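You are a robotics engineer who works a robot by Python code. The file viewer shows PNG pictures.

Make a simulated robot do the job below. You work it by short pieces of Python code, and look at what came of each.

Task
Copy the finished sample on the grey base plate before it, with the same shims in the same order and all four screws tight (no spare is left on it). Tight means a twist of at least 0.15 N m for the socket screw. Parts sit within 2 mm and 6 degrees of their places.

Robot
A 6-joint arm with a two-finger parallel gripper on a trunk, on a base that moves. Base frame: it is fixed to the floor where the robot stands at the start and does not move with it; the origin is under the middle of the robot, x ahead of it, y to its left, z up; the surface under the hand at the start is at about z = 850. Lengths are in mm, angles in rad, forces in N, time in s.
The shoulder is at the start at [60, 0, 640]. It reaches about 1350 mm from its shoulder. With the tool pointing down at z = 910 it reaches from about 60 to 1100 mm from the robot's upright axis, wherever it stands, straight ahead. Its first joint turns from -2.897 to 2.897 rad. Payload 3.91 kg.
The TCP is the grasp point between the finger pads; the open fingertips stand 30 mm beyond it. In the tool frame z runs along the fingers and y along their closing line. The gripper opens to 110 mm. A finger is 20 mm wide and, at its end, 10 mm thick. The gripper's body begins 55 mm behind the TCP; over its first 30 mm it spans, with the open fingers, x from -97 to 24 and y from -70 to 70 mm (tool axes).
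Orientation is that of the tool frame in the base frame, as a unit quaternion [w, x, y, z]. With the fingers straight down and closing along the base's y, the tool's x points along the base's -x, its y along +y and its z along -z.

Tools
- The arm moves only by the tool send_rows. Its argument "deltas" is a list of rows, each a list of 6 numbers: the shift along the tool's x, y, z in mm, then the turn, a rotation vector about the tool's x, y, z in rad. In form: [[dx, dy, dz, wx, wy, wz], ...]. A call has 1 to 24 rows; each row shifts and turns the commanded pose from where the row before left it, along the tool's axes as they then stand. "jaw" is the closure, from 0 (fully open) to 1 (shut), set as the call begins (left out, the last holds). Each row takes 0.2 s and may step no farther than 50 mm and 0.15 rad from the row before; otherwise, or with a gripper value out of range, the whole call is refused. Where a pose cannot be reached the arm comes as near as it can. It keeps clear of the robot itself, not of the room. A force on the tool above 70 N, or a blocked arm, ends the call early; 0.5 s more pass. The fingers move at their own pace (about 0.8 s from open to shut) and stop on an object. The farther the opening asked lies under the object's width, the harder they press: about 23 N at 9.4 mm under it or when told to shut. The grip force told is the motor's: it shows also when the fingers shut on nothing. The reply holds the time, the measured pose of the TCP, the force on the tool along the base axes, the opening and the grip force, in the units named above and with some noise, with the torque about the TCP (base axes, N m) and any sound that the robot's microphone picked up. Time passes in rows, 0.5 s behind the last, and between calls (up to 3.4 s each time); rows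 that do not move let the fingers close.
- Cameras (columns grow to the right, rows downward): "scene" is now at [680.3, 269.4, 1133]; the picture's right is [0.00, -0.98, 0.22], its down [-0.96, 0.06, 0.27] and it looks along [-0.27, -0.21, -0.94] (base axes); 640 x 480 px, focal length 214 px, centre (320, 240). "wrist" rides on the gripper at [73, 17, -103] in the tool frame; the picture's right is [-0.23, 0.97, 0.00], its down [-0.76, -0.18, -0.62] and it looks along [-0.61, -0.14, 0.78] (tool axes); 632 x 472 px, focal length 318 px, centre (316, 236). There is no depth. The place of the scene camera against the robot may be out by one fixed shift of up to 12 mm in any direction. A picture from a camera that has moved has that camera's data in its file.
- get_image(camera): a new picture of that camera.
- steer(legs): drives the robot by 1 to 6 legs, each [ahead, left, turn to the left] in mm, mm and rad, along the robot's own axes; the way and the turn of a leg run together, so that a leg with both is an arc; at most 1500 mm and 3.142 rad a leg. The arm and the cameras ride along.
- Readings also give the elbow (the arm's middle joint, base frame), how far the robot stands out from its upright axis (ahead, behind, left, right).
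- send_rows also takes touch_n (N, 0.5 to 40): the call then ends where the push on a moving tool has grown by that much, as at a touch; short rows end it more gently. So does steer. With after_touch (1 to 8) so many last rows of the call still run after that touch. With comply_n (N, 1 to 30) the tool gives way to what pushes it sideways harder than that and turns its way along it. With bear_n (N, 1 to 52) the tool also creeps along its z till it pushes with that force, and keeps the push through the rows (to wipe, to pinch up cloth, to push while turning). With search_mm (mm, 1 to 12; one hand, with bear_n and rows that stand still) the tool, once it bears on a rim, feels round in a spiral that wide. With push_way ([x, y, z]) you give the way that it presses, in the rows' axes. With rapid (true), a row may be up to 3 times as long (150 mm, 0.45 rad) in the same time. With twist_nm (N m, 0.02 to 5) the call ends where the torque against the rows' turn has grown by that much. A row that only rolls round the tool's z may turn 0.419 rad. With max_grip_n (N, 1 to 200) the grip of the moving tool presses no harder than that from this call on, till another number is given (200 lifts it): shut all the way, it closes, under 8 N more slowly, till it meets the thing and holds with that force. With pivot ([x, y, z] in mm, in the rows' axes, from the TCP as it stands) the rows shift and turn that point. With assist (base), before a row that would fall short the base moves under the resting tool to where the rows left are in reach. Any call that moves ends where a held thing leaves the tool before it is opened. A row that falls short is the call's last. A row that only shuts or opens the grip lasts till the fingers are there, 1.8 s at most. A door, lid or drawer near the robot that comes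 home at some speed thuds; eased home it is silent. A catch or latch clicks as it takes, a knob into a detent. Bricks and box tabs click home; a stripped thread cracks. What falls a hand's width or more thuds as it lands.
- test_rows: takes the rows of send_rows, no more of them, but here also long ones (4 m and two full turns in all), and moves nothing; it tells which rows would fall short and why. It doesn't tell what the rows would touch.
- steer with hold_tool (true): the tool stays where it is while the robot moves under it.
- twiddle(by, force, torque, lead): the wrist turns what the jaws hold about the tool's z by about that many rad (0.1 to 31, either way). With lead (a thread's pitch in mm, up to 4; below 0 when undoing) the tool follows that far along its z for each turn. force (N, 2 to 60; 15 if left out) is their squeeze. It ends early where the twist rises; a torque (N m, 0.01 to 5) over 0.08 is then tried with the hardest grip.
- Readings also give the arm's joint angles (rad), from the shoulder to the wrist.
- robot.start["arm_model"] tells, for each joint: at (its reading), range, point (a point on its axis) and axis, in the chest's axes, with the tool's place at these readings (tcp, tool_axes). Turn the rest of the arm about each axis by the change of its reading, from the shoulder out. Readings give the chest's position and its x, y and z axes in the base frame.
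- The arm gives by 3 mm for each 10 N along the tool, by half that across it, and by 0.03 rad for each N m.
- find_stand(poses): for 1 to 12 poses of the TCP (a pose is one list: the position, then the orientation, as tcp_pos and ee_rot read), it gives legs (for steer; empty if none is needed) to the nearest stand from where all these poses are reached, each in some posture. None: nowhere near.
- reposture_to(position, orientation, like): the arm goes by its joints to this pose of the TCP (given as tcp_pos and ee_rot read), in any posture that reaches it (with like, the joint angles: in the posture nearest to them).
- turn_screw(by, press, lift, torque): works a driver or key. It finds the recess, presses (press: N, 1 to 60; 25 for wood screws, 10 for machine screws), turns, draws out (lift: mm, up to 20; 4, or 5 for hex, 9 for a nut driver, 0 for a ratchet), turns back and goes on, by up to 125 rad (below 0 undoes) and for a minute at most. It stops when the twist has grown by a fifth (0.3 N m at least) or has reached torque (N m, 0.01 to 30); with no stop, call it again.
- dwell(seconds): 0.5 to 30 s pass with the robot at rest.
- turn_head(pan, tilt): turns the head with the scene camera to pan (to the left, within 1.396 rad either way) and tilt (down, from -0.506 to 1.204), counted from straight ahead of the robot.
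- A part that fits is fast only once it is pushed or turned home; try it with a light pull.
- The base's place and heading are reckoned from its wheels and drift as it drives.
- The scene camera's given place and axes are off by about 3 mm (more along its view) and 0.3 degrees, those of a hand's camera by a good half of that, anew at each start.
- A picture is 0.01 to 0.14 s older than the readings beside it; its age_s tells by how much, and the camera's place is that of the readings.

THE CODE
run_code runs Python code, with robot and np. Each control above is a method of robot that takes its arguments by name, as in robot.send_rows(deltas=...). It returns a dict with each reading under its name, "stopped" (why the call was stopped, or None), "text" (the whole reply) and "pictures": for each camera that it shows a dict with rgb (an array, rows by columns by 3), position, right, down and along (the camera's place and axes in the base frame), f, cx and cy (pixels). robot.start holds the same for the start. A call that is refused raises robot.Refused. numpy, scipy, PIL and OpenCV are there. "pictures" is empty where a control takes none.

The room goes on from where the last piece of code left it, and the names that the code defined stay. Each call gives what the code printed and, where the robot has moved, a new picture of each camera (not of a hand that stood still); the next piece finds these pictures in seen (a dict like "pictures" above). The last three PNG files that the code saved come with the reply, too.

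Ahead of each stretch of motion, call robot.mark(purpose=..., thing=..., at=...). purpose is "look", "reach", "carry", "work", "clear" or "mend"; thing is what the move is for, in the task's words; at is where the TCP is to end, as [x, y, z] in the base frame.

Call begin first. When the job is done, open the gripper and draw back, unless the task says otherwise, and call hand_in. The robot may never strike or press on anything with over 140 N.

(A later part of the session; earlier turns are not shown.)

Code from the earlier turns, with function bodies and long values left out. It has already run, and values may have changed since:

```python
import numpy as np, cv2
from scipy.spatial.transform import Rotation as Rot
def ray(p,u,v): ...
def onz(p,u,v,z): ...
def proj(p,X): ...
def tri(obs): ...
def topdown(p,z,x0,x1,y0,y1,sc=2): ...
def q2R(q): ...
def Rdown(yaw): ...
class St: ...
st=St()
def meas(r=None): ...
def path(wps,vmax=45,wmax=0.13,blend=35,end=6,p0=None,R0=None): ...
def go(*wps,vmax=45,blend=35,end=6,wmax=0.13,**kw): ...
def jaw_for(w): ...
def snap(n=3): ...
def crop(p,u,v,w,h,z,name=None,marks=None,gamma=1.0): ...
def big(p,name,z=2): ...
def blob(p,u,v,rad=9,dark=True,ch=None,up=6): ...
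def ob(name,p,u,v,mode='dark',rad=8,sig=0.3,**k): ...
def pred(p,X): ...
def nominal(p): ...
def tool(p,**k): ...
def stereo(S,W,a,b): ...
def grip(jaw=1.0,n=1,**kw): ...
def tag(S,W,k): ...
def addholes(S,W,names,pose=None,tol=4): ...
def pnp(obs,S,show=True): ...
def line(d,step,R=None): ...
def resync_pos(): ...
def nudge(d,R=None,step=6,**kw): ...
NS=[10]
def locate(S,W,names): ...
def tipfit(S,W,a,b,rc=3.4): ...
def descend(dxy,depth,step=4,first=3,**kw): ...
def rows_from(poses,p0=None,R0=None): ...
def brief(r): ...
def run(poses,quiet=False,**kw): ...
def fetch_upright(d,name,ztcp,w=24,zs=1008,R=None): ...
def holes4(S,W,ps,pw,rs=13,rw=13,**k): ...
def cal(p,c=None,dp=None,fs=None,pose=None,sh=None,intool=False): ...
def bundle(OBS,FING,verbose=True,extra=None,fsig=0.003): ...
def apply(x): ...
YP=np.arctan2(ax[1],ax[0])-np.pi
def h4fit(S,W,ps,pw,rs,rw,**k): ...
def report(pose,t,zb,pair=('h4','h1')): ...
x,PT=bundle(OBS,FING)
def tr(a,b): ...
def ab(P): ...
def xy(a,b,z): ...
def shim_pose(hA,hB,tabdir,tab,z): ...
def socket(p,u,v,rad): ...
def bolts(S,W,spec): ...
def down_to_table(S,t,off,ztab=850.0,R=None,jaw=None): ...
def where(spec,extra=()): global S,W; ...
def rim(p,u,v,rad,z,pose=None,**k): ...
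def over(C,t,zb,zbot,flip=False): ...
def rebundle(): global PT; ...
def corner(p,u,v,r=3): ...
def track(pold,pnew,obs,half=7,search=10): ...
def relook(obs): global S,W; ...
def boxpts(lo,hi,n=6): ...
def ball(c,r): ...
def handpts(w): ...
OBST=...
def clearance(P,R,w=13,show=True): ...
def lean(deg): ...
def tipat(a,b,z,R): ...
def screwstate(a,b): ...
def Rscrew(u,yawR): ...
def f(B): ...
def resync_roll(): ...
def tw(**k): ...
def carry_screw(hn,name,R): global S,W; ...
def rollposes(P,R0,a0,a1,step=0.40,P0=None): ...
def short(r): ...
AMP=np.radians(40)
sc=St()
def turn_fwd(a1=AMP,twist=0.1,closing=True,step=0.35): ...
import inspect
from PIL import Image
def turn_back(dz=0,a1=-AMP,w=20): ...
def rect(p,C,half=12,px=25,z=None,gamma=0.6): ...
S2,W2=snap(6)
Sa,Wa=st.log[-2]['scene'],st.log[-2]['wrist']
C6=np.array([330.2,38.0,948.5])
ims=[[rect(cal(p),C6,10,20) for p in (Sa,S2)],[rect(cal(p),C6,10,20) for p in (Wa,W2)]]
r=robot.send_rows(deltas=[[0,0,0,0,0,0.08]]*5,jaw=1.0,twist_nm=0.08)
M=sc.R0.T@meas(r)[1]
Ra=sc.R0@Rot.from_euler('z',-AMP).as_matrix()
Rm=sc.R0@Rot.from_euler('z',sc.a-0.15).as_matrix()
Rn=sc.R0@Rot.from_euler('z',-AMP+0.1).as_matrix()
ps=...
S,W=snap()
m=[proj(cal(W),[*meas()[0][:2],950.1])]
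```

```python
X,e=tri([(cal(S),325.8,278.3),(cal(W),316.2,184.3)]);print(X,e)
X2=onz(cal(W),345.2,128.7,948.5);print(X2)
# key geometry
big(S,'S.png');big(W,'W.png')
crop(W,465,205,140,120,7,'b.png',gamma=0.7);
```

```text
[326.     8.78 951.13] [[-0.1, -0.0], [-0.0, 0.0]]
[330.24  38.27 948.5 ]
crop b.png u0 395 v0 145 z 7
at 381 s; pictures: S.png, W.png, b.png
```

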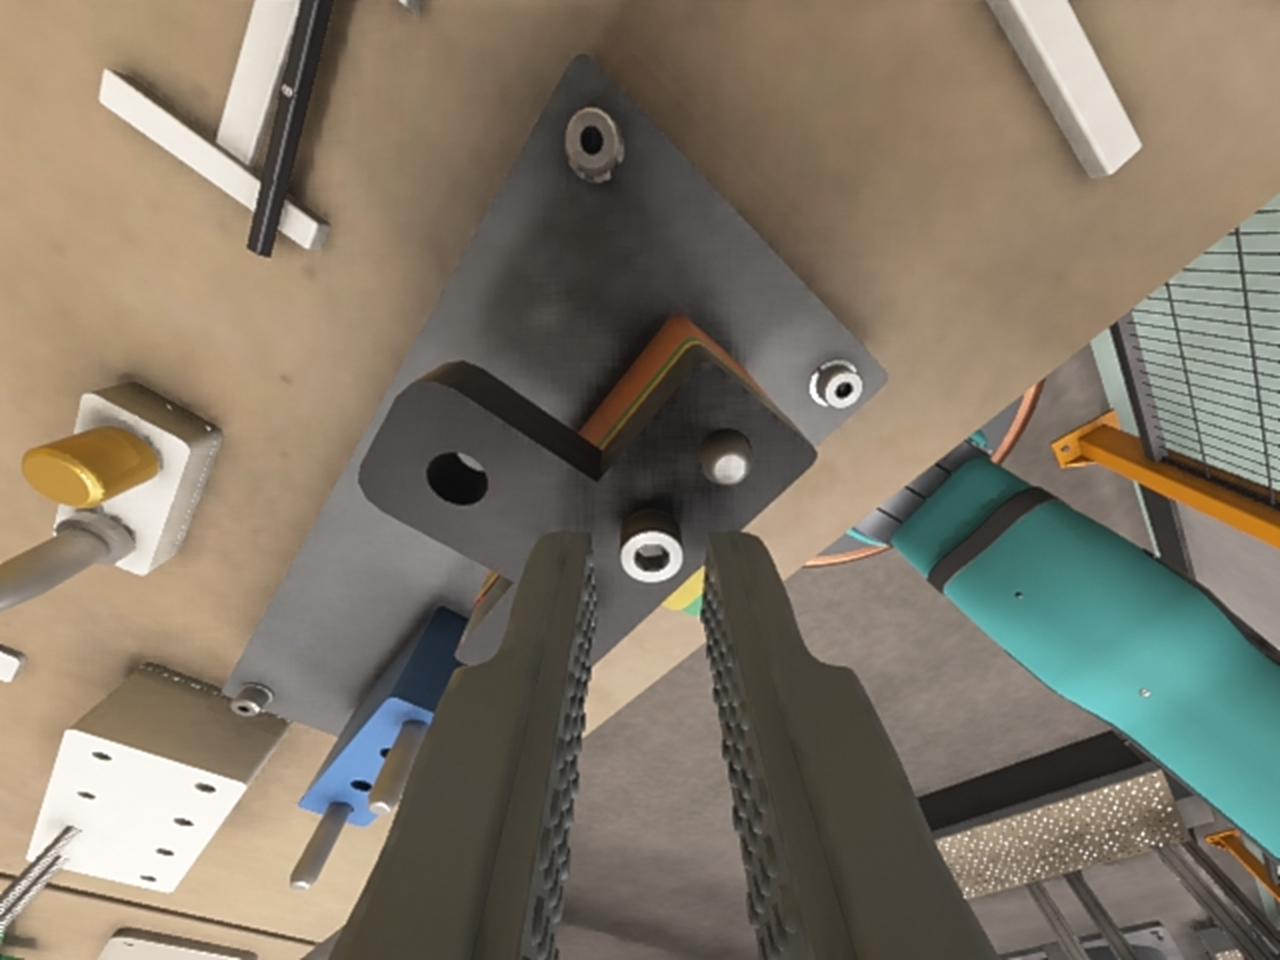

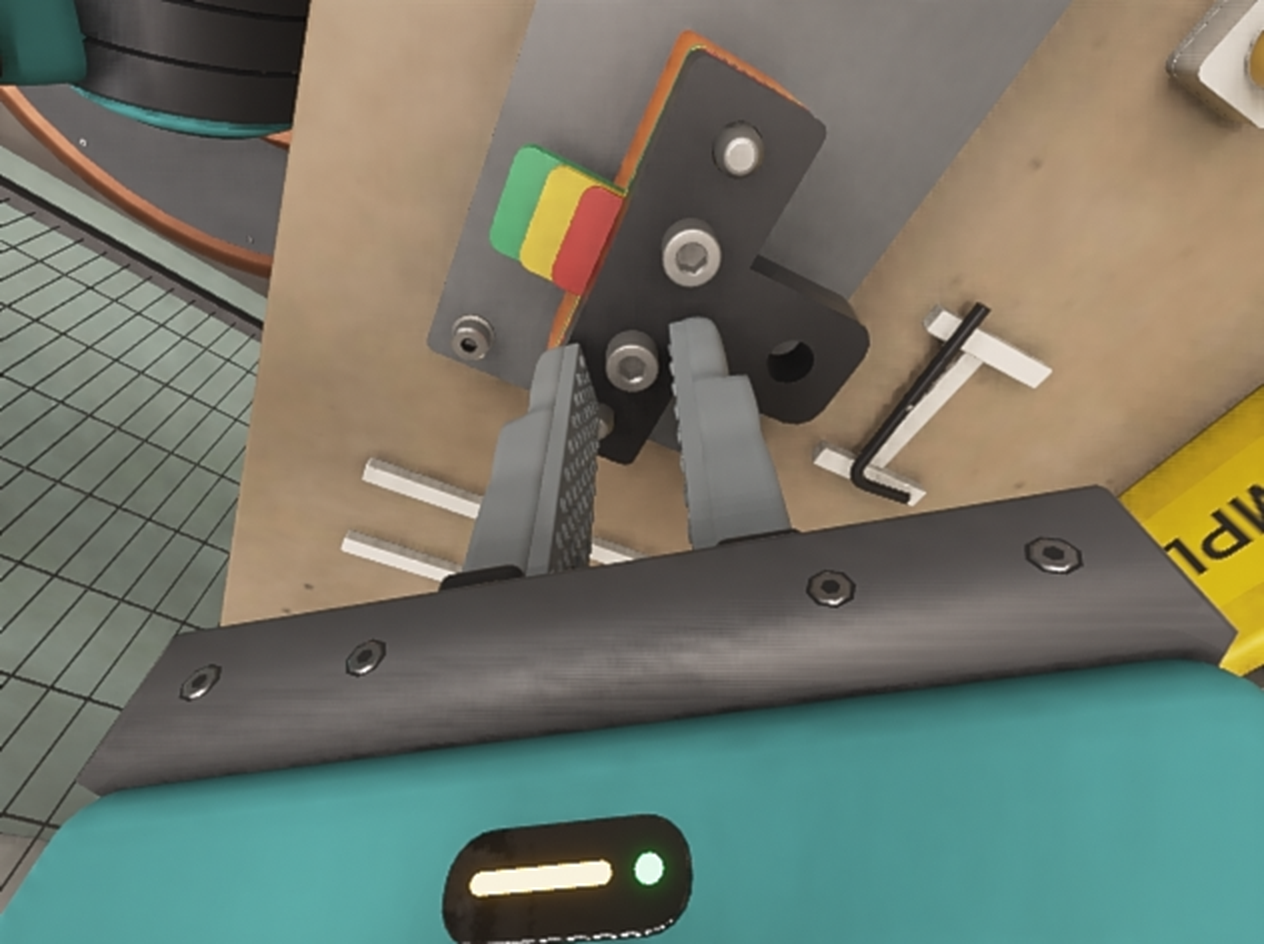

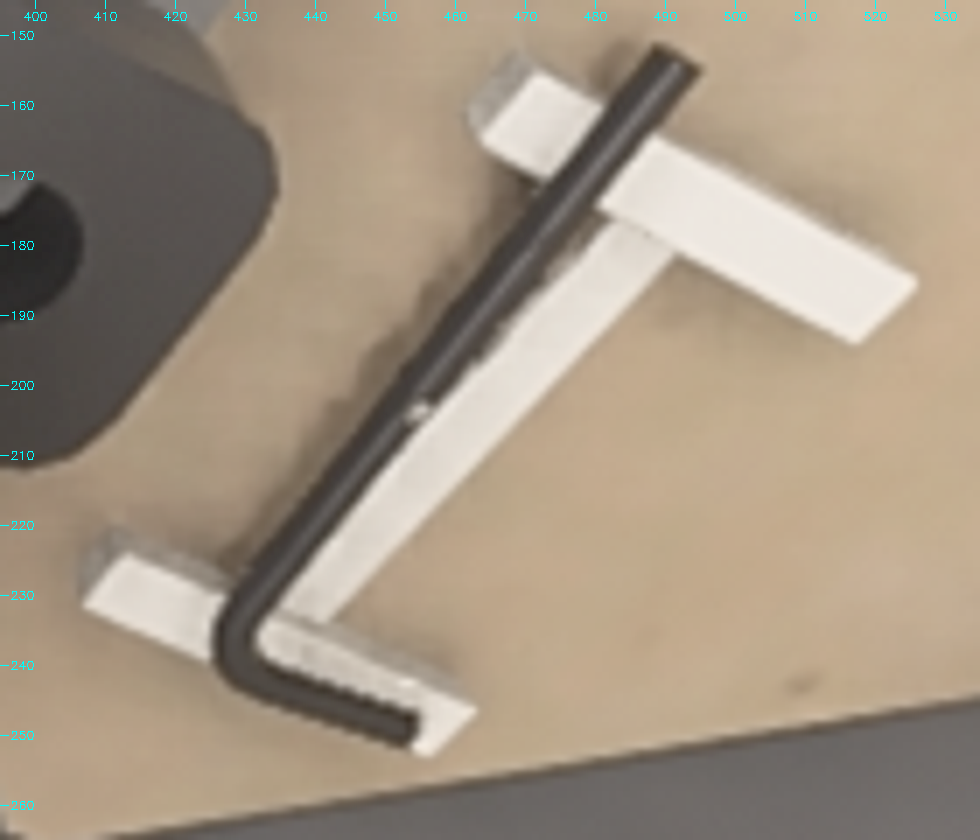

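```python
KEYV=[(S,W)]
p=meas()[0]
descend([326.0-p[0],8.8-p[1]],10,step=4,first=3,touch_n=6)
robot.mark(purpose="work",thing="first socket screw in the orange stack",at=[326.0,8.8,974.0])
sc.P=st.cp.copy();sc.turned=0
def rundown(n,twist=0.07,dz=0):
    for i in range(n):
        if sc.a>-AMP+1e-3: turn_back(dz)
        r=turn_fwd(twist=twist)
        if r['stopped']:
            st.cp=meas()[0].copy();print('STOP',sc.turned);return True
    print('turned',sc.turned);return False
if not st.last['stopped']: rundown(5)
```

```text
t 381.6 tcp [325.3   6.5 973.7] yaw -59.23 zaxis [-0.0064, -0.0032, -1.0] F [-0.1, -0.3, -0.2] T [-0.01, 0.0, -0.01] w 19.9 g 0.0 stop: None
   err [-0.4 -0.3  0.2] [-0.0033, 0.0064, -0.0078]
t 383.4 [324.8   7.6 973.2] yaw -139.1 F [-1.0, 2.0, 1.3] Tz 0.04 w 12.0 
t 385.2 [324.4   6.3 974.2] yaw -58.7 F [0.0, -0.2, -1.2] Tz 0.03 w 20.1 
t 387.0 [325.4   7.5 972.9] yaw -139.3 F [-3.5, 1.8, 1.0] Tz -0.02 w 12.2 
t 389.2 [326.6   6.6 972.9] yaw -58.8 F [-0.5, 0.2, 0.9] Tz -0.01 w 20.3 
t 391.0 [324.6   7.1 973.3] yaw -139.3 F [-4.8, 2.9, 0.6] Tz 0.0 w 11.6 
t 393.2 [327.2   8.2 973.3] yaw -58.8 F [0.3, 0.3, -0.5] Tz -0.02 w 19.7 
t 395.1 [325.    7.1 973.4] yaw -139.3 F [-4.4, 3.0, 0.3] Tz 0.04 w 12.1 
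t 397.7 [326.5   6.7 972.8] yaw -58.9 F [-0.7, 0.3, -0.2] Tz 0.01 w 20.2 
t 399.5 [325.6   7.9 973.6] yaw -139.0 F [-1.9, 0.0, -0.1] Tz 0.02 w 12.2 
turned 6.981317007977318
at 399 s; pictures: scene, wrist
```

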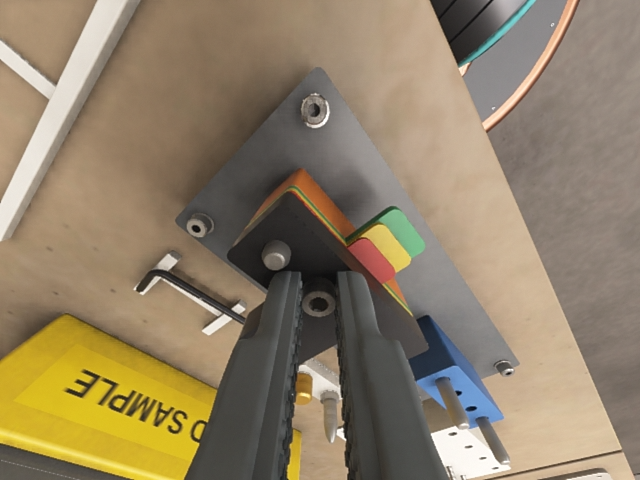

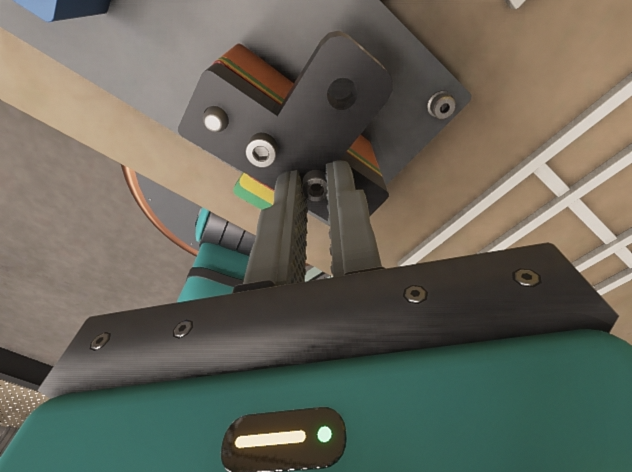

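```python
st.cp=st.cp+[0,0,0];sc.P=st.cp.copy()
rundown(3)
S,W=snap();NS[0]+=1;tag(S,W,NS[0])
crop(S,320,295,70,70,10,'a.png',gamma=0.6);crop(W,290,170,130,100,8,'b.png',gamma=0.6);
```

```text
t 401.3 [325.8   8.6 973.5] yaw -59.0 F [0.6, -0.2, 0.3] Tz -0.04 w 20.2 
t 403.1 [324.4   7.6 974. ] yaw -139.3 F [-5.4, -0.9, 0.5] Tz 0.02 w 11.6 
t 405.3 [326.2   8.  973.9] yaw -58.7 F [-0.1, 0.2, 1.4] Tz -0.03 w 19.6 
t 407.1 [325.1   5.9 972.6] yaw -120.3 F [-1.8, 0.8, 0.1] Tz 0.01 w 11.4 stopped in row 5: the torque grew by the amount asked; the commanded pose is now the measured one
STOP 9.450359722478714
crop a.png u0 285 v0 260 z 10
crop b.png u0 225 v0 120 z 8
at 407 s; pictures: scene, wrist, a.png, b.png
```

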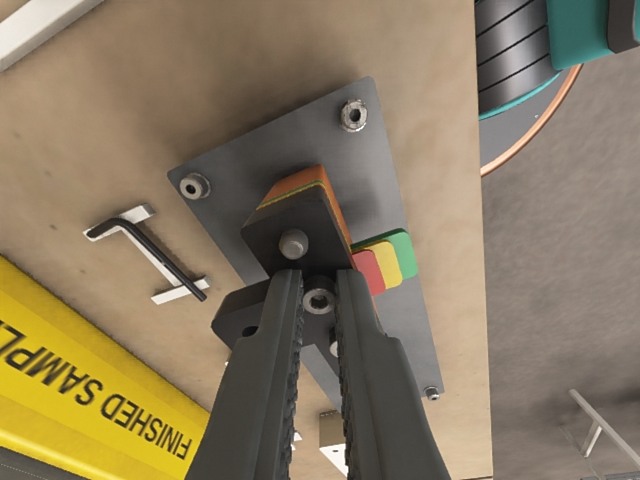

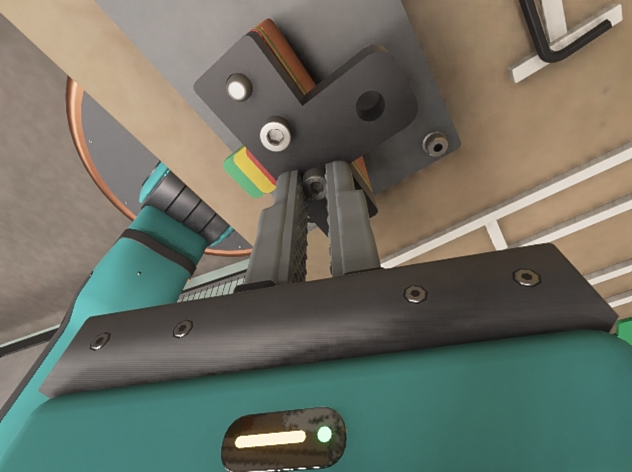

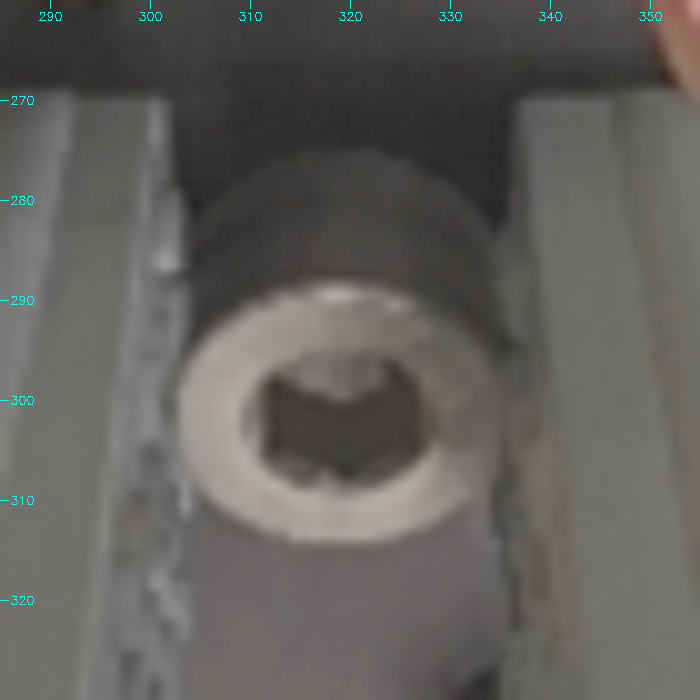

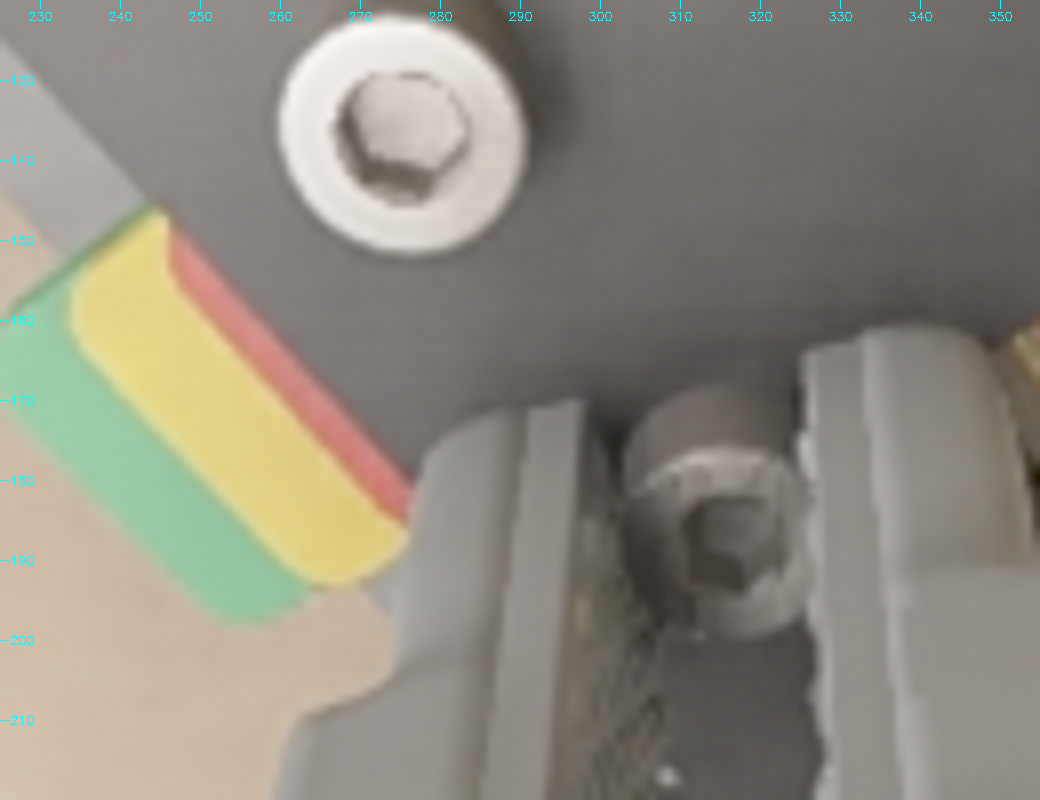

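```python
KEYV.append((S,W));KEYV.append((S2,W2))
crop(S,150,252,150,120,7,'a.png',gamma=0.7)
crop(W2,550,75,130,150,7,'b.png',gamma=0.7)
crop(KEYV[0][0],125,70,170,140,6,'c.png',gamma=0.7);
print(OBST); print({k:np.round(PT[k],1).tolist() for k in ['d1','d2','d3','d4','s1','s2','s3','s4','ws1','ws2','ws3','ws4','rA','rB','rC','rD','rE','rF','rG','rH']})
```

```text
crop a.png u0 75 v0 192 z 7
crop b.png u0 485 v0 0 z 7
crop c.png u0 40 v0 0 z 6
{'wall': ((859, -2000, 0), (1000, 2000, 2000)), 'plinth': ((589, -23, 850), (750, 332, 940)), 'plate': ((606, -8, 940), (738, 312, 975)), 'stackO': ((615, 17, 965), (678, 119, 1041)), 'armO': ((660, 49, 1014), (719, 87, 1032)), 'gold': ((688, 55, 1030), (713, 81, 1056)), 'stackB': ((615, 177, 965), (678, 279, 1041)), 'armB': ((660, 210, 1014), (719, 248, 1032)), 'grey': ((688, 217, 1030), (713, 242, 1080))}
{'d1': [451.4, 463.9, 943.2], 'd2': [443.9, 414.7, 943.2], 'd3': [436.4, 365.3, 943.1], 'd4': [428.8, 316.1, 943.0], 's1': [501.5, 456.4, 941.0], 's2': [493.8, 407.3, 940.7], 's3': [486.1, 357.7, 940.8], 's4': [478.5, 308.3, 940.7], 'ws1': [602.7, 356.8, 853.9], 'ws2': [596.7, 334.6, 853.9], 'ws3': [589.0, 305.7, 853.9], 'ws4': [583.1, 283.5, 853.8], 'rA': [494.2, -72.3, 857.5], 'rB': [496.1, -63.0, 857.2], 'rC': [506.1, 1.0, 857.3], 'rD': [507.2, 10.4, 857.5], 'rE': [448.9, 19.5, 857.2], 'rF': [447.4, 10.0, 857.0], 'rG': [436.2, -63.4, 857.1], 'rH': [437.6, -54.0, 857.2]}
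at 407 s; pictures: a.png, b.png, c.png
```

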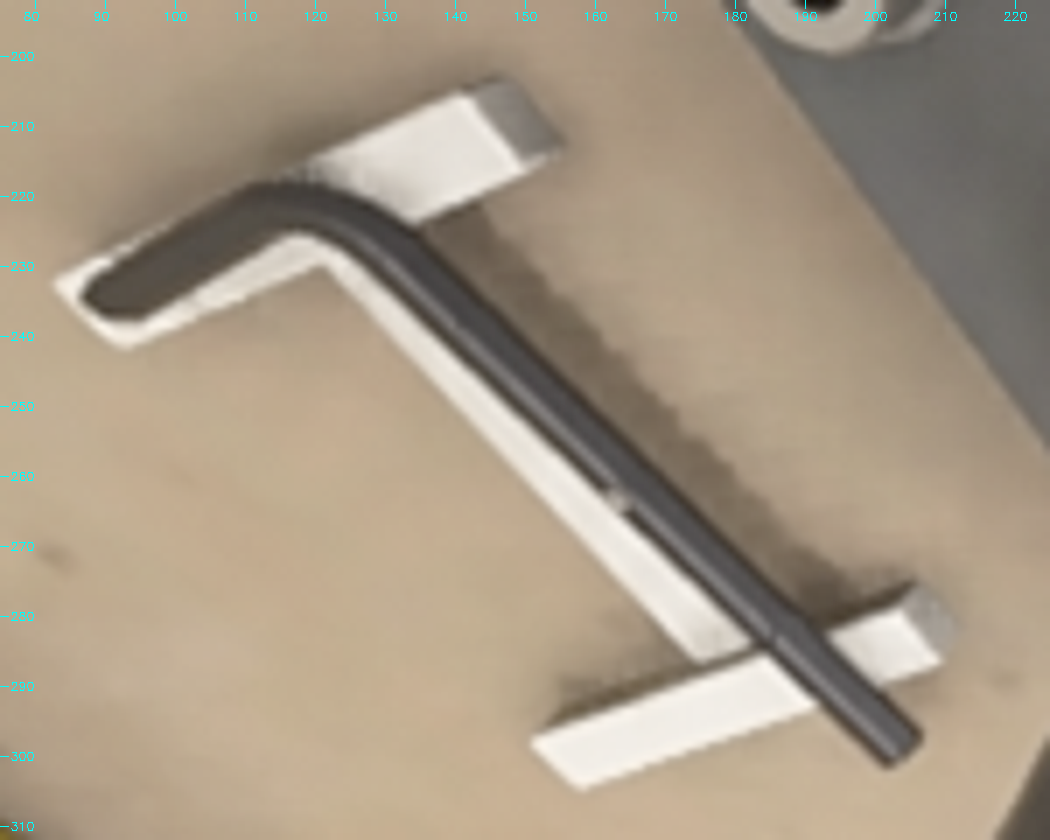

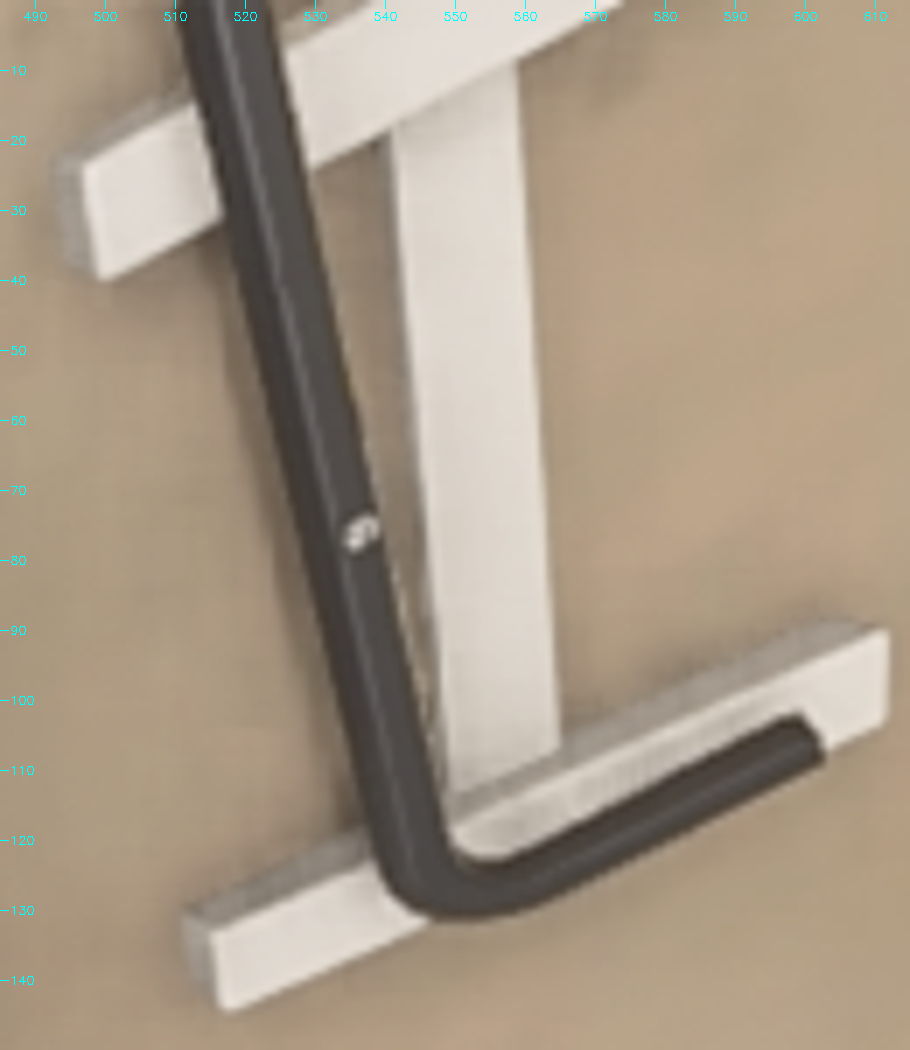

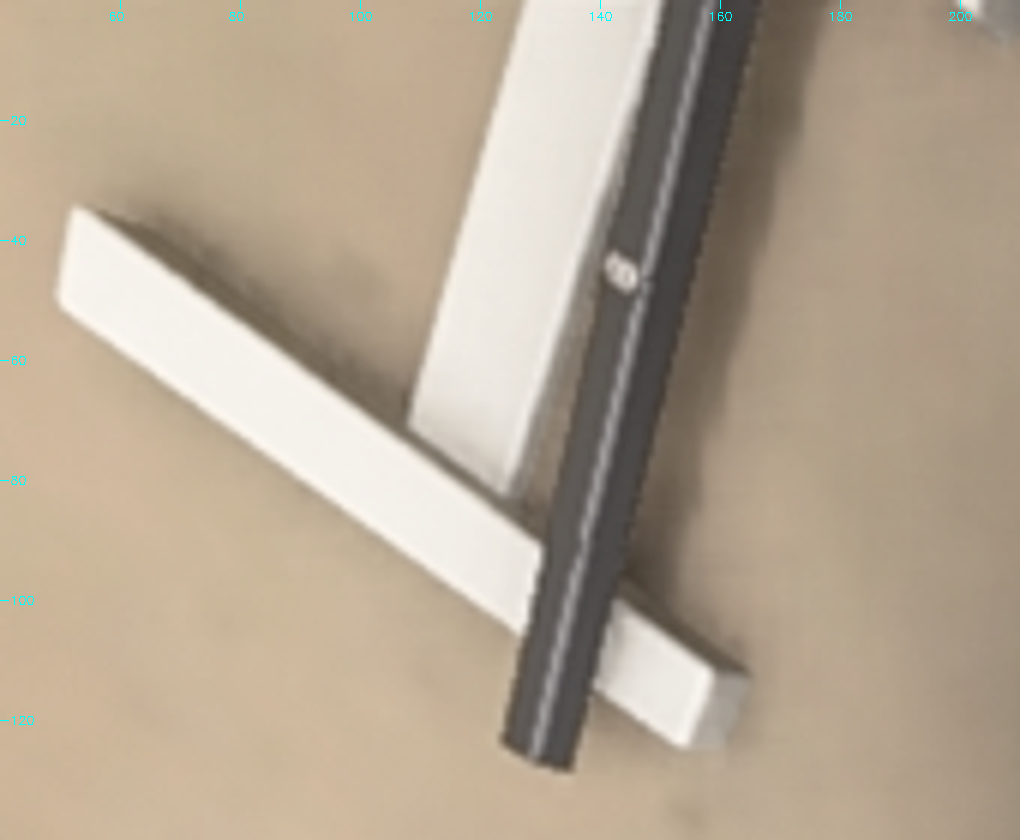

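```python
Sa,Wa=KEYV[0]
mk,e=tri([(cal(S),163.2,263.2),(cal(W2),536.6,76.2),(cal(Sa),143.6,45.3),(cal(Wa),454.8,203.7)]);print('mark',mk,e)
tp,e=tri([(cal(S),203.9,299.0),(cal(Sa),129.5,125.8),(cal(Wa),491.8,153.3)]);print('tip',tp,e)
zk=860.3
for nm,p,uv in [('long a',S,(140,237.0)),('long b',S,(195,290.5)),('long c',W2,(517.5,0.5)),('long d',W2,(542.5,112)),('long e',Sa,(157.7,1)),('long f',Wa,(434,226)),('short a',W2,(565,124.5)),('short end',W2,(600.5,105.5)),('short end',S,(90,234.5)),('short end',Wa,(454,249.3))]:
    X=onz(cal(p),*uv,zk);print(nm,X,ab(X))
print(ab(tp),ab(mk));print({k:np.round(ab(PT[k]),1).tolist() for k in ['d1','d2','d3','d4','s1','s2','s3','s4','rA','rB','rC','rD','rE','rF','rG','rH','gold','grey','bolt','bolt2','bolt3','bolt4','h1','h4','h5','h8']})
# holder top holes
crop(Sa,85,390,130,130,7,'a.png',gamma=1.3);
```

```text
mark [457.04 -20.61 863.78] [[-0.2, 1.6], [1.3, -1.7], [2.3, -0.6], [-1.2, 0.2]]
tip [461.65  26.77 859.35] [[0.1, 1.3], [0.8, -1.7], [-0.2, -0.6]]
long a [455.15 -46.99 860.3 ] [456.98  23.19 860.3 ]
long b [458.91  13.63 860.3 ] [451.42  83.67 860.3 ]
long c [459.51  23.61 860.3 ] [450.49  93.63 860.3 ]
long d [454.66 -48.64 860.3 ] [456.75  21.49 860.3 ]
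long e [457.1  -41.83 860.3 ] [458.12  28.59 860.3 ]
long f [455.95 -48.2  860.3 ] [457.95  22.12 860.3 ]
short a [464.65 -67.09 860.3 ] [469.44   4.79 860.3 ]
short end [486.03 -67.89 860.3 ] [490.7    7.27 860.3 ]
short end [486.44 -67.86 860.3 ] [491.09   7.36 860.3 ]
short end [488.87 -66.95 860.3 ] [493.35   8.63 860.3 ]
[452.12  97.08 859.35] [454.82  49.56 863.78]
{'d1': [375.2, 527.5, 943.2], 'd2': [375.2, 477.7, 943.2], 'd3': [375.4, 427.7, 943.1], 'd4': [375.4, 378.0, 943.0], 's1': [425.8, 527.7, 941.0], 's2': [425.7, 478.0, 940.7], 's3': [425.7, 427.8, 940.8], 's4': [425.7, 377.9, 940.7], 'rA': [499.5, 4.1, 857.5], 'rB': [499.9, 13.7, 857.2], 'rC': [500.0, 78.4, 857.3], 'rD': [499.6, 87.9, 857.5], 'rE': [440.6, 87.9, 857.2], 'rF': [440.6, 78.3, 857.0], 'rG': [440.8, 4.1, 857.1], 'rH': [440.7, 13.6, 857.2], 'gold': [466.1, 197.6, 888.6], 'grey': [465.7, 247.6, 911.1], 'bolt': [380.7, 298.9, 884.0], 'bolt2': [279.7, 298.9, 882.5], 'bolt3': [380.5, 7.2, 884.8], 'bolt4': [280.7, 7.3, 884.8], 'h1': [320.7, 270.9, 875.6], 'h4': [320.7, 195.0, 875.5], 'h5': [320.7, 111.2, 875.4], 'h8': [320.6, 35.2, 875.3]}
crop a.png u0 20 v0 325 z 7
at 407 s; pictures: a.png
```

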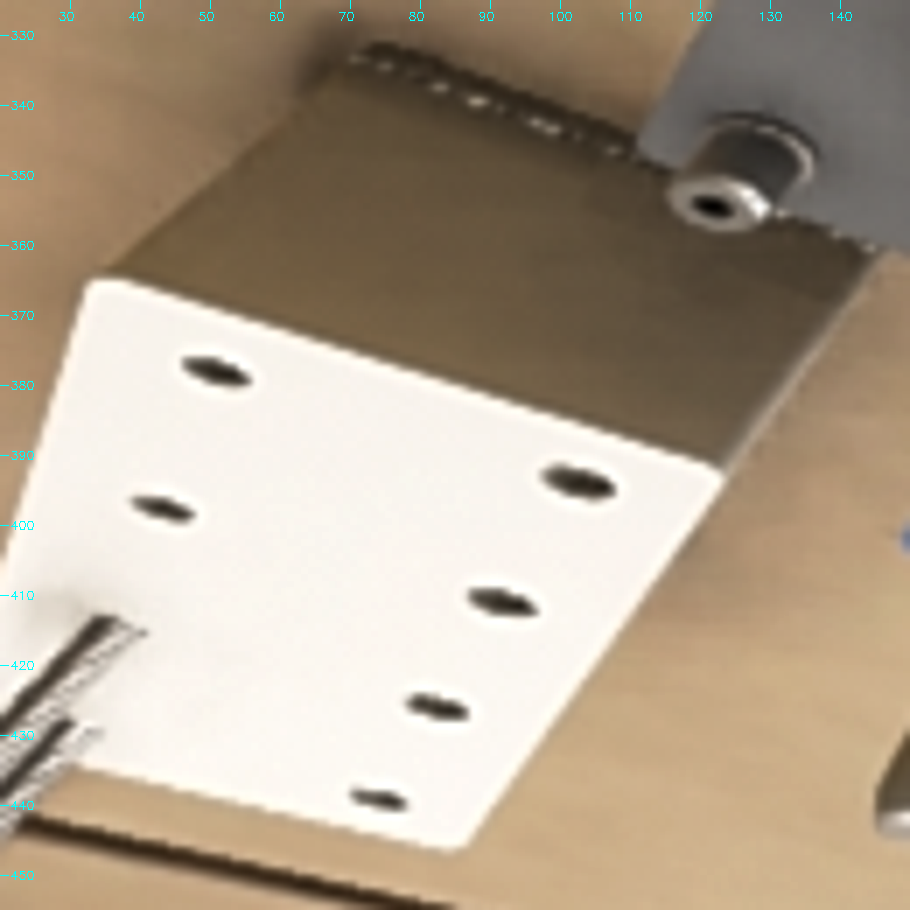

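```python
for nm,uv in [('s4',(50.8,378.0)),('s3',(43.3,397.7)),('d4',(102.7,393.9)),('d3',(91.7,411.1)),('d2',(82.4,426)),('d1',(74.1,439.2))]:
    o,d=ray(cal(Sa),*uv); P=PT[nm]
    s=((P[:2]-o[:2])@d[:2])/(d[:2]@d[:2]); X=o+d*s; print(nm,X,np.linalg.norm(X[:2]-P[:2]))
print(onz(cal(Sa),97.3,392.9,890),onz(cal(Sa),108,395,890))
print(onz(cal(Sa),46,376.8,890),onz(cal(Sa),56,379.4,890))
print(ab(onz(cal(Sa),32.5,364.5,890)),ab(onz(cal(Sa),123.5,392.5,890)),ab(onz(cal(Sa),85.5,447,890)))
print(len(st.log))
print(robot.start['arm_model'])
```

```text
s4 [478.19 308.4  889.99] 0.3261812499916714
s3 [485.53 357.88 890.07] 0.5980665302220598
d4 [428.76 316.12 889.78] 0.05365999071174266
d3 [436.41 365.27 889.86] 0.02447933321834775
d2 [443.89 414.68 889.79] 0.02221795033414296
d1 [451.37 463.88 889.95] 0.07269862834719983
[433.99 316.23 890.  ] [423.32 315.09 890.  ]
[482.45 308.33 890.  ] [473.5  308.64 890.  ]
[443.46 362.26 890.  ] [358.26 359.78 890.  ] [357.   545.83 890.  ]
63
{'at': [-0.49777, 0.03386, 0.0, 1.47114, -0.00087, 1.63485, 0.49777], 'range': [[-2.86234, 2.86234], [-1.46608, 2.05949], [0.0, 0.0], [0.03491, 2.56563], [-2.86234, 2.86234], [-2.00713, 2.00713], [-3.00197, 3.00197]], 'point': [[-1.4, -0.5, -149.3], [-1.9, -0.7, 0.7], [2.9, 2.0, 178.5], [54.7, 30.3, 591.8], [205.3, 112.3, 650.0], [531.5, 289.5, 675.6], [531.8, 289.6, 605.6]], 'axis': [[0.0029, 0.0011, -1.0], [-0.4775, 0.8786, -0.0005], [0.0, 0.0, 0.0], [-0.4775, 0.8786, -0.0005], [0.8765, 0.4764, 0.0689], [-0.4775, 0.8786, -0.0014], [0.0049, 0.0011, -1.0]], 'slides': [False, False, False, False, False, False, False], 'tcp': [532.5, 289.8, 470.6], 'tool_axes': [[-1.0, 0.0, -0.0049], [0.0, 1.0, 0.0011], [0.0049, 0.0011, -1.0]]}
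at 407 s; pictures: none, as the robot has not moved
```

```python
TH=np.radians(40)
def Rpitch(yaw,th):  # tool z leans toward the tool's own +x side by th
    return Rdown(yaw)@Rot.from_euler('y',th).as_matrix()
Rk=Rpitch(YP+np.radians(4.9),TH);print(Rk)
Ck=xy(456.6,31.5,854.5);Pk=Ck-Rk@[-10,0,30];print(Pk)
UK=Rk.T@(Rdown(YP+np.radians(4.9))[:,0]);print('key dir in tool',UK)
Rs=Rpitch(YP+np.pi/2,-(np.pi/2-TH));print(Rs@UK,Rs)
G=Rk.T@(xy(456.6,31.5,860.3)-Pk);TIPO=G+UK*65.8;print(G,TIPO)
for nm,P,R in [('pick',Pk,Rk),('stand',np.r_[PT['d4'][:2],853]-Rs@TIPO,Rs)]:
    print(nm,P,{k:np.round((P+v@R.T)[:,2].min(),1) for k,v in handpts(20).items()});clearance(P,R,20)
def test(poses):
    r=robot.test_rows(deltas=rows_from(poses));print(r['text'])
Ph=np.r_[PT['d4'][:2],853]-Rs@TIPO
test([(st.cp+[0,0,40],st.cR),(Pk+[0,0,60],Rk),(Pk,Rk),(Pk+[0,0,170],Rk),(Ph+[0,0,80],Rs),(Ph,Rs)])
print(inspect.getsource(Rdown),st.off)
```

```text
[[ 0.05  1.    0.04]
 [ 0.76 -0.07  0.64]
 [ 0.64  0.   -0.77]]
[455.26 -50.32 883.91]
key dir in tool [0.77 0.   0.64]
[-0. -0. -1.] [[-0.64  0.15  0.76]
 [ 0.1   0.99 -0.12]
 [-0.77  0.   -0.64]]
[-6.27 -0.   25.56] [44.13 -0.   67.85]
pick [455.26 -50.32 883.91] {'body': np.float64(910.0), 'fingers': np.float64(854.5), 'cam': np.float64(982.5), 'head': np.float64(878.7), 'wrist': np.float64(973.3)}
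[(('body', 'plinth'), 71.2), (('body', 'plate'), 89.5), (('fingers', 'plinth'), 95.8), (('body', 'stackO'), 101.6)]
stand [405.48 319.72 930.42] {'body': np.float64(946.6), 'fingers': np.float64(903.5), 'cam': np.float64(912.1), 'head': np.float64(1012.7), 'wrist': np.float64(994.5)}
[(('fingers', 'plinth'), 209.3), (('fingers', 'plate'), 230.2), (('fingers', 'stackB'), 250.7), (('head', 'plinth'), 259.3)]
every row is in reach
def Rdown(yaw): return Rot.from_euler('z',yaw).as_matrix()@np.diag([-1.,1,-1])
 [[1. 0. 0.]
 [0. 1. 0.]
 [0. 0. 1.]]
at 407 s; pictures: scene, wrist
```

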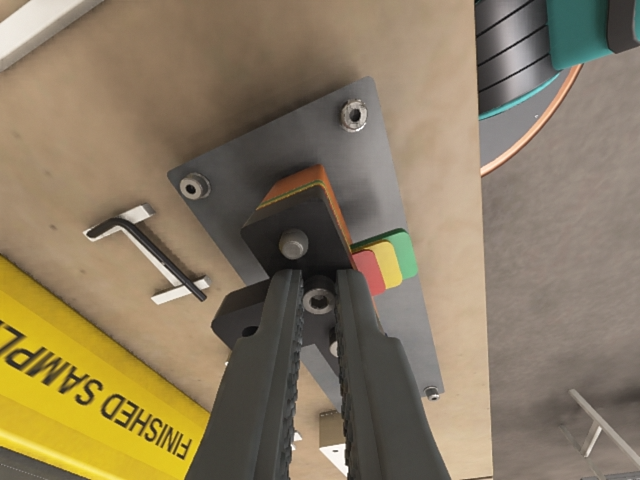

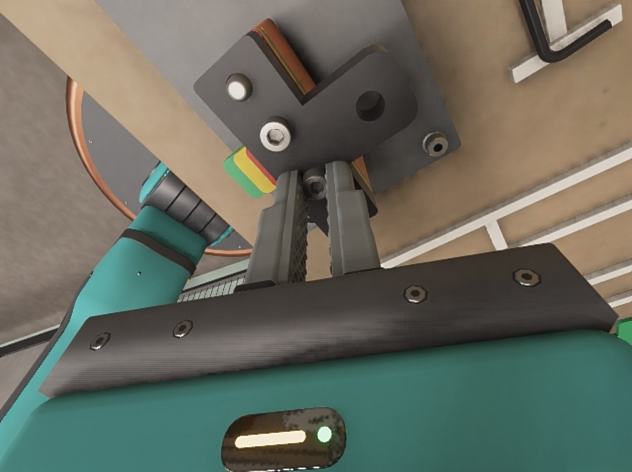

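```python
st.cp,st.cR=meas()
robot.mark(purpose="reach",thing="hex key",at=[float(x) for x in Pk])
ps=[(st.cp.copy(),st.cR.copy())]+path([(st.cp+[0,0,34],st.cR),([Pk[0],Pk[1],1000],Rk),(Pk+[0,0,25],Rk)],vmax=45,blend=30)
run(ps,jaw=jaw_for(22))
S,W=snap();NS[0]+=1;tag(S,W,NS[0]);big(S,'S.png');big(W,'W.png');print(st.last['joint angles'])
```

```text
t 410.9 tcp [456.6 -48.6 910.8] yaw -93.57 zaxis [0.041, 0.6377, -0.7692] F [-0.3, 0.4, 0.2] T [0.0, 0.02, -0.03] w 21.5 g 0.0 stop: None
   err [1.34 1.72 1.89] [-0.005, -0.0013, 0.0056]
[0.435, -0.246, 0.0, 2.19, 0.642, 1.503, 1.052]
at 411 s; pictures: scene, wrist, S.png, W.png
```

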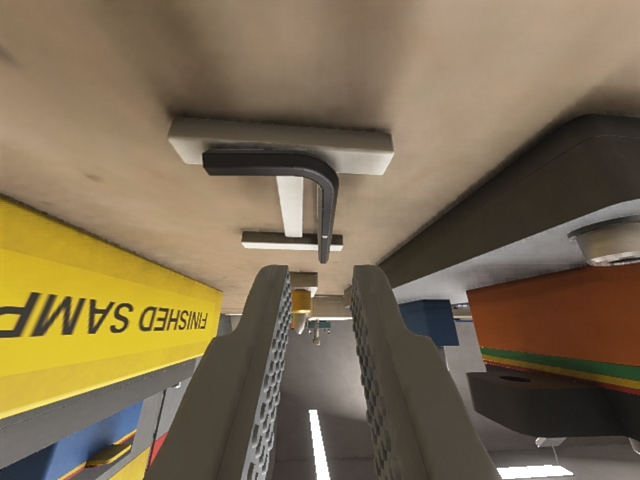

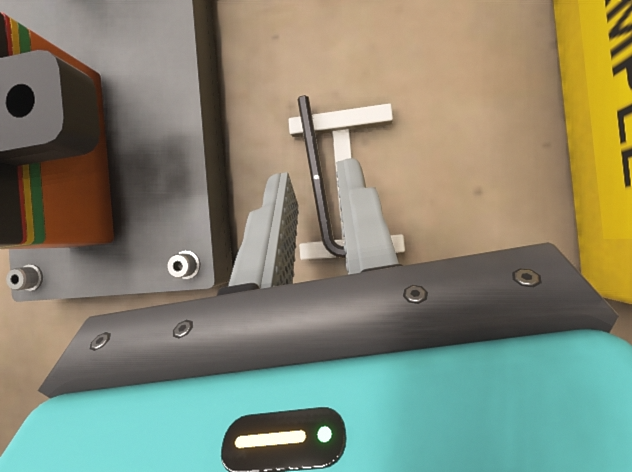

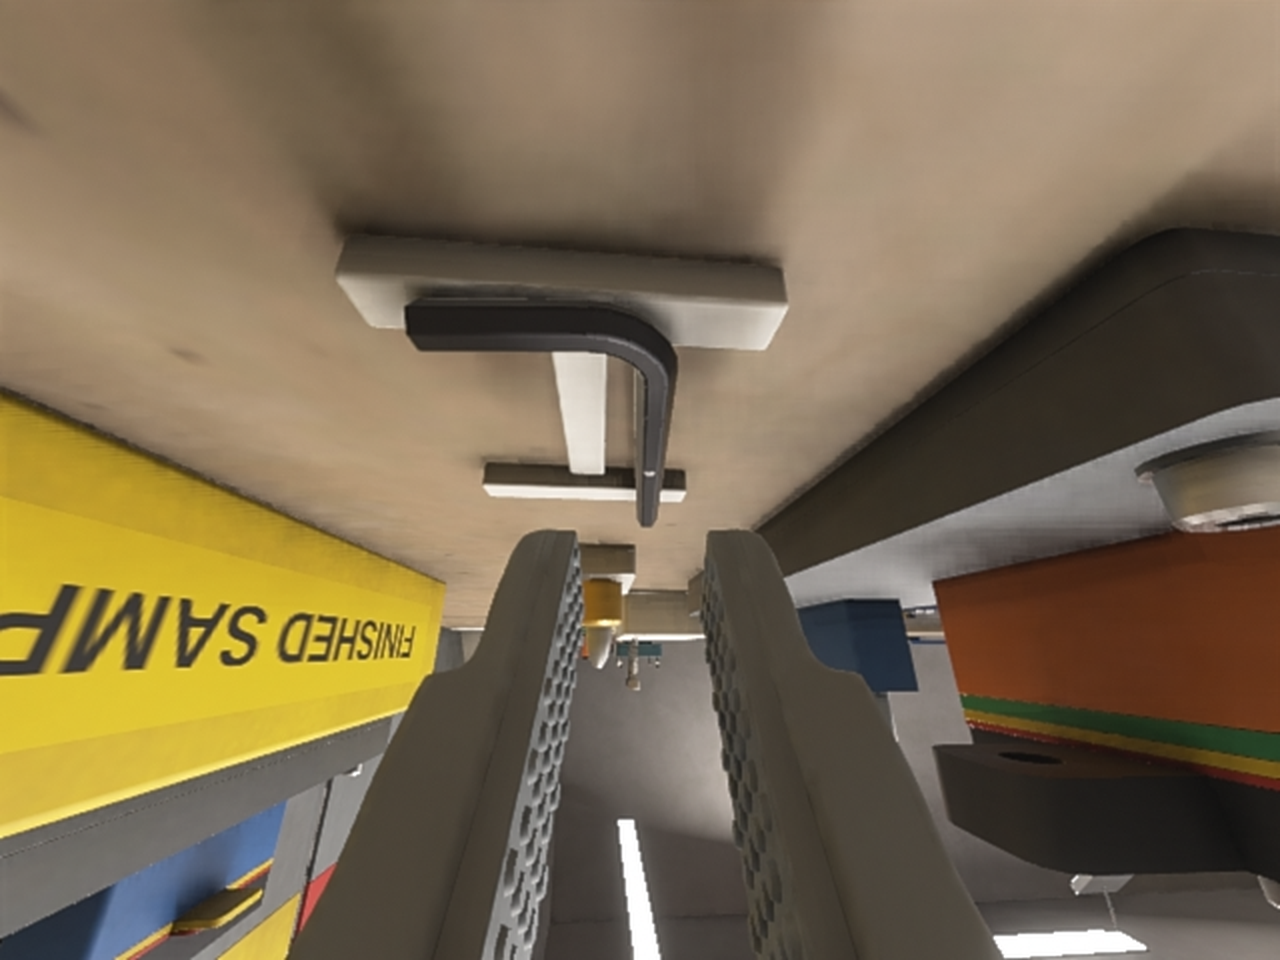

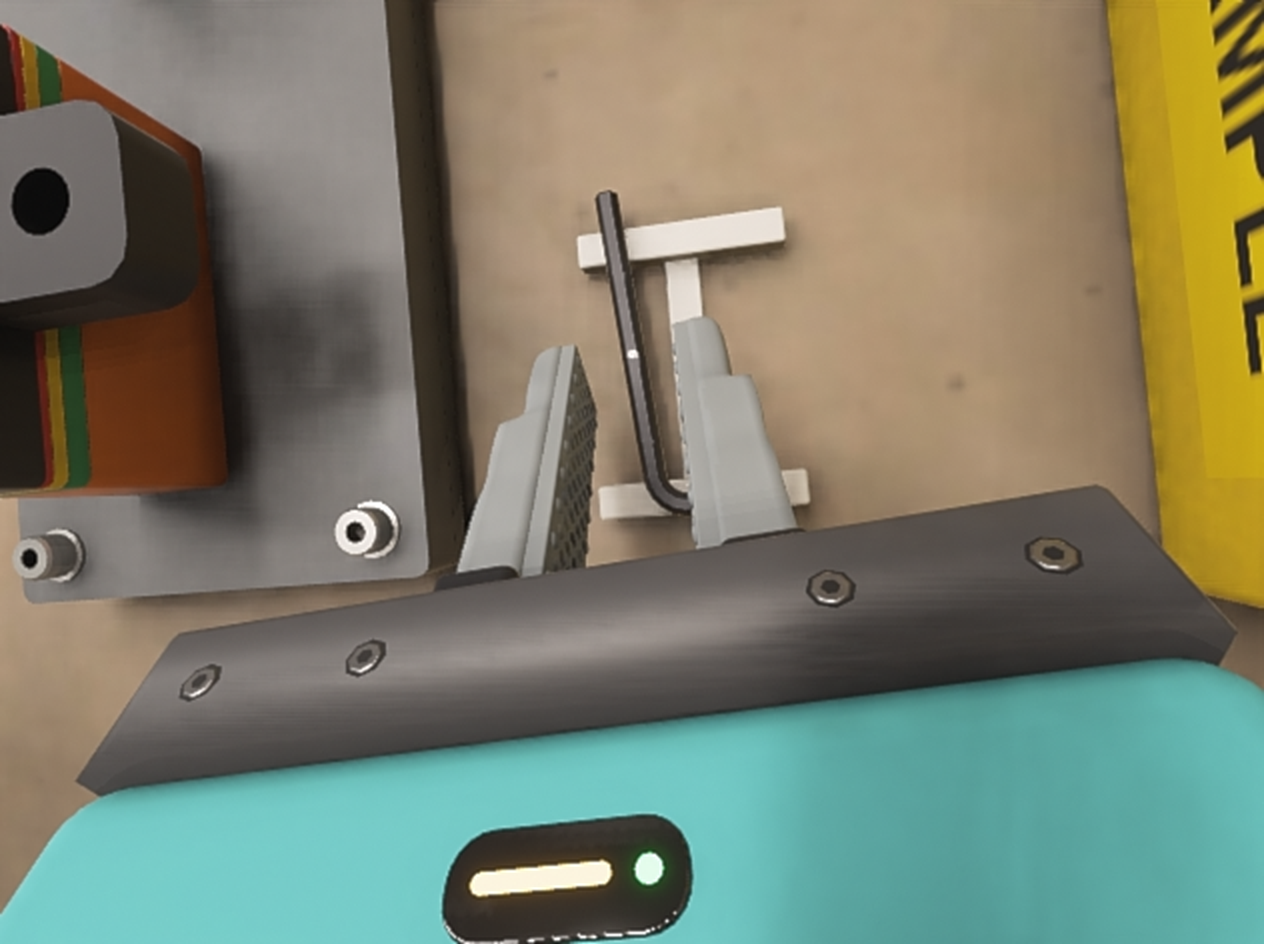

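```python
crop(S,290,195,160,160,6,'a.png',gamma=0.6);crop(W,330,175,130,180,6,'b.png',gamma=0.7)
print(cal(S)['position'],tool(S)['position'],tool(W)['position'])
mk,e=tri([(cal(S),325,236.7),(cal(W),316.2,177.2)]);print(mk,ab(mk),e)
tp,e=tri([(cal(S),323.7,260),(cal(W),303.3,96.5)]);print(tp,ab(tp),e)
```

```text
crop a.png u0 210 v0 115 z 6
crop b.png u0 265 v0 85 z 6
[ 453.09 -109.94  901.4 ] [-53.26   0.3  -32.03] [  74.67   16.73 -105.44]
[456.53 -20.62 864.28] [454.31  49.46 864.28] [[0.2, 0.0], [0.1, -0.0]]
[459.75  27.11 861.13] [450.19  97.13 861.13] [[-0.4, -0.0], [-0.5, 0.1]]
at 411 s; pictures: a.png, b.png
```

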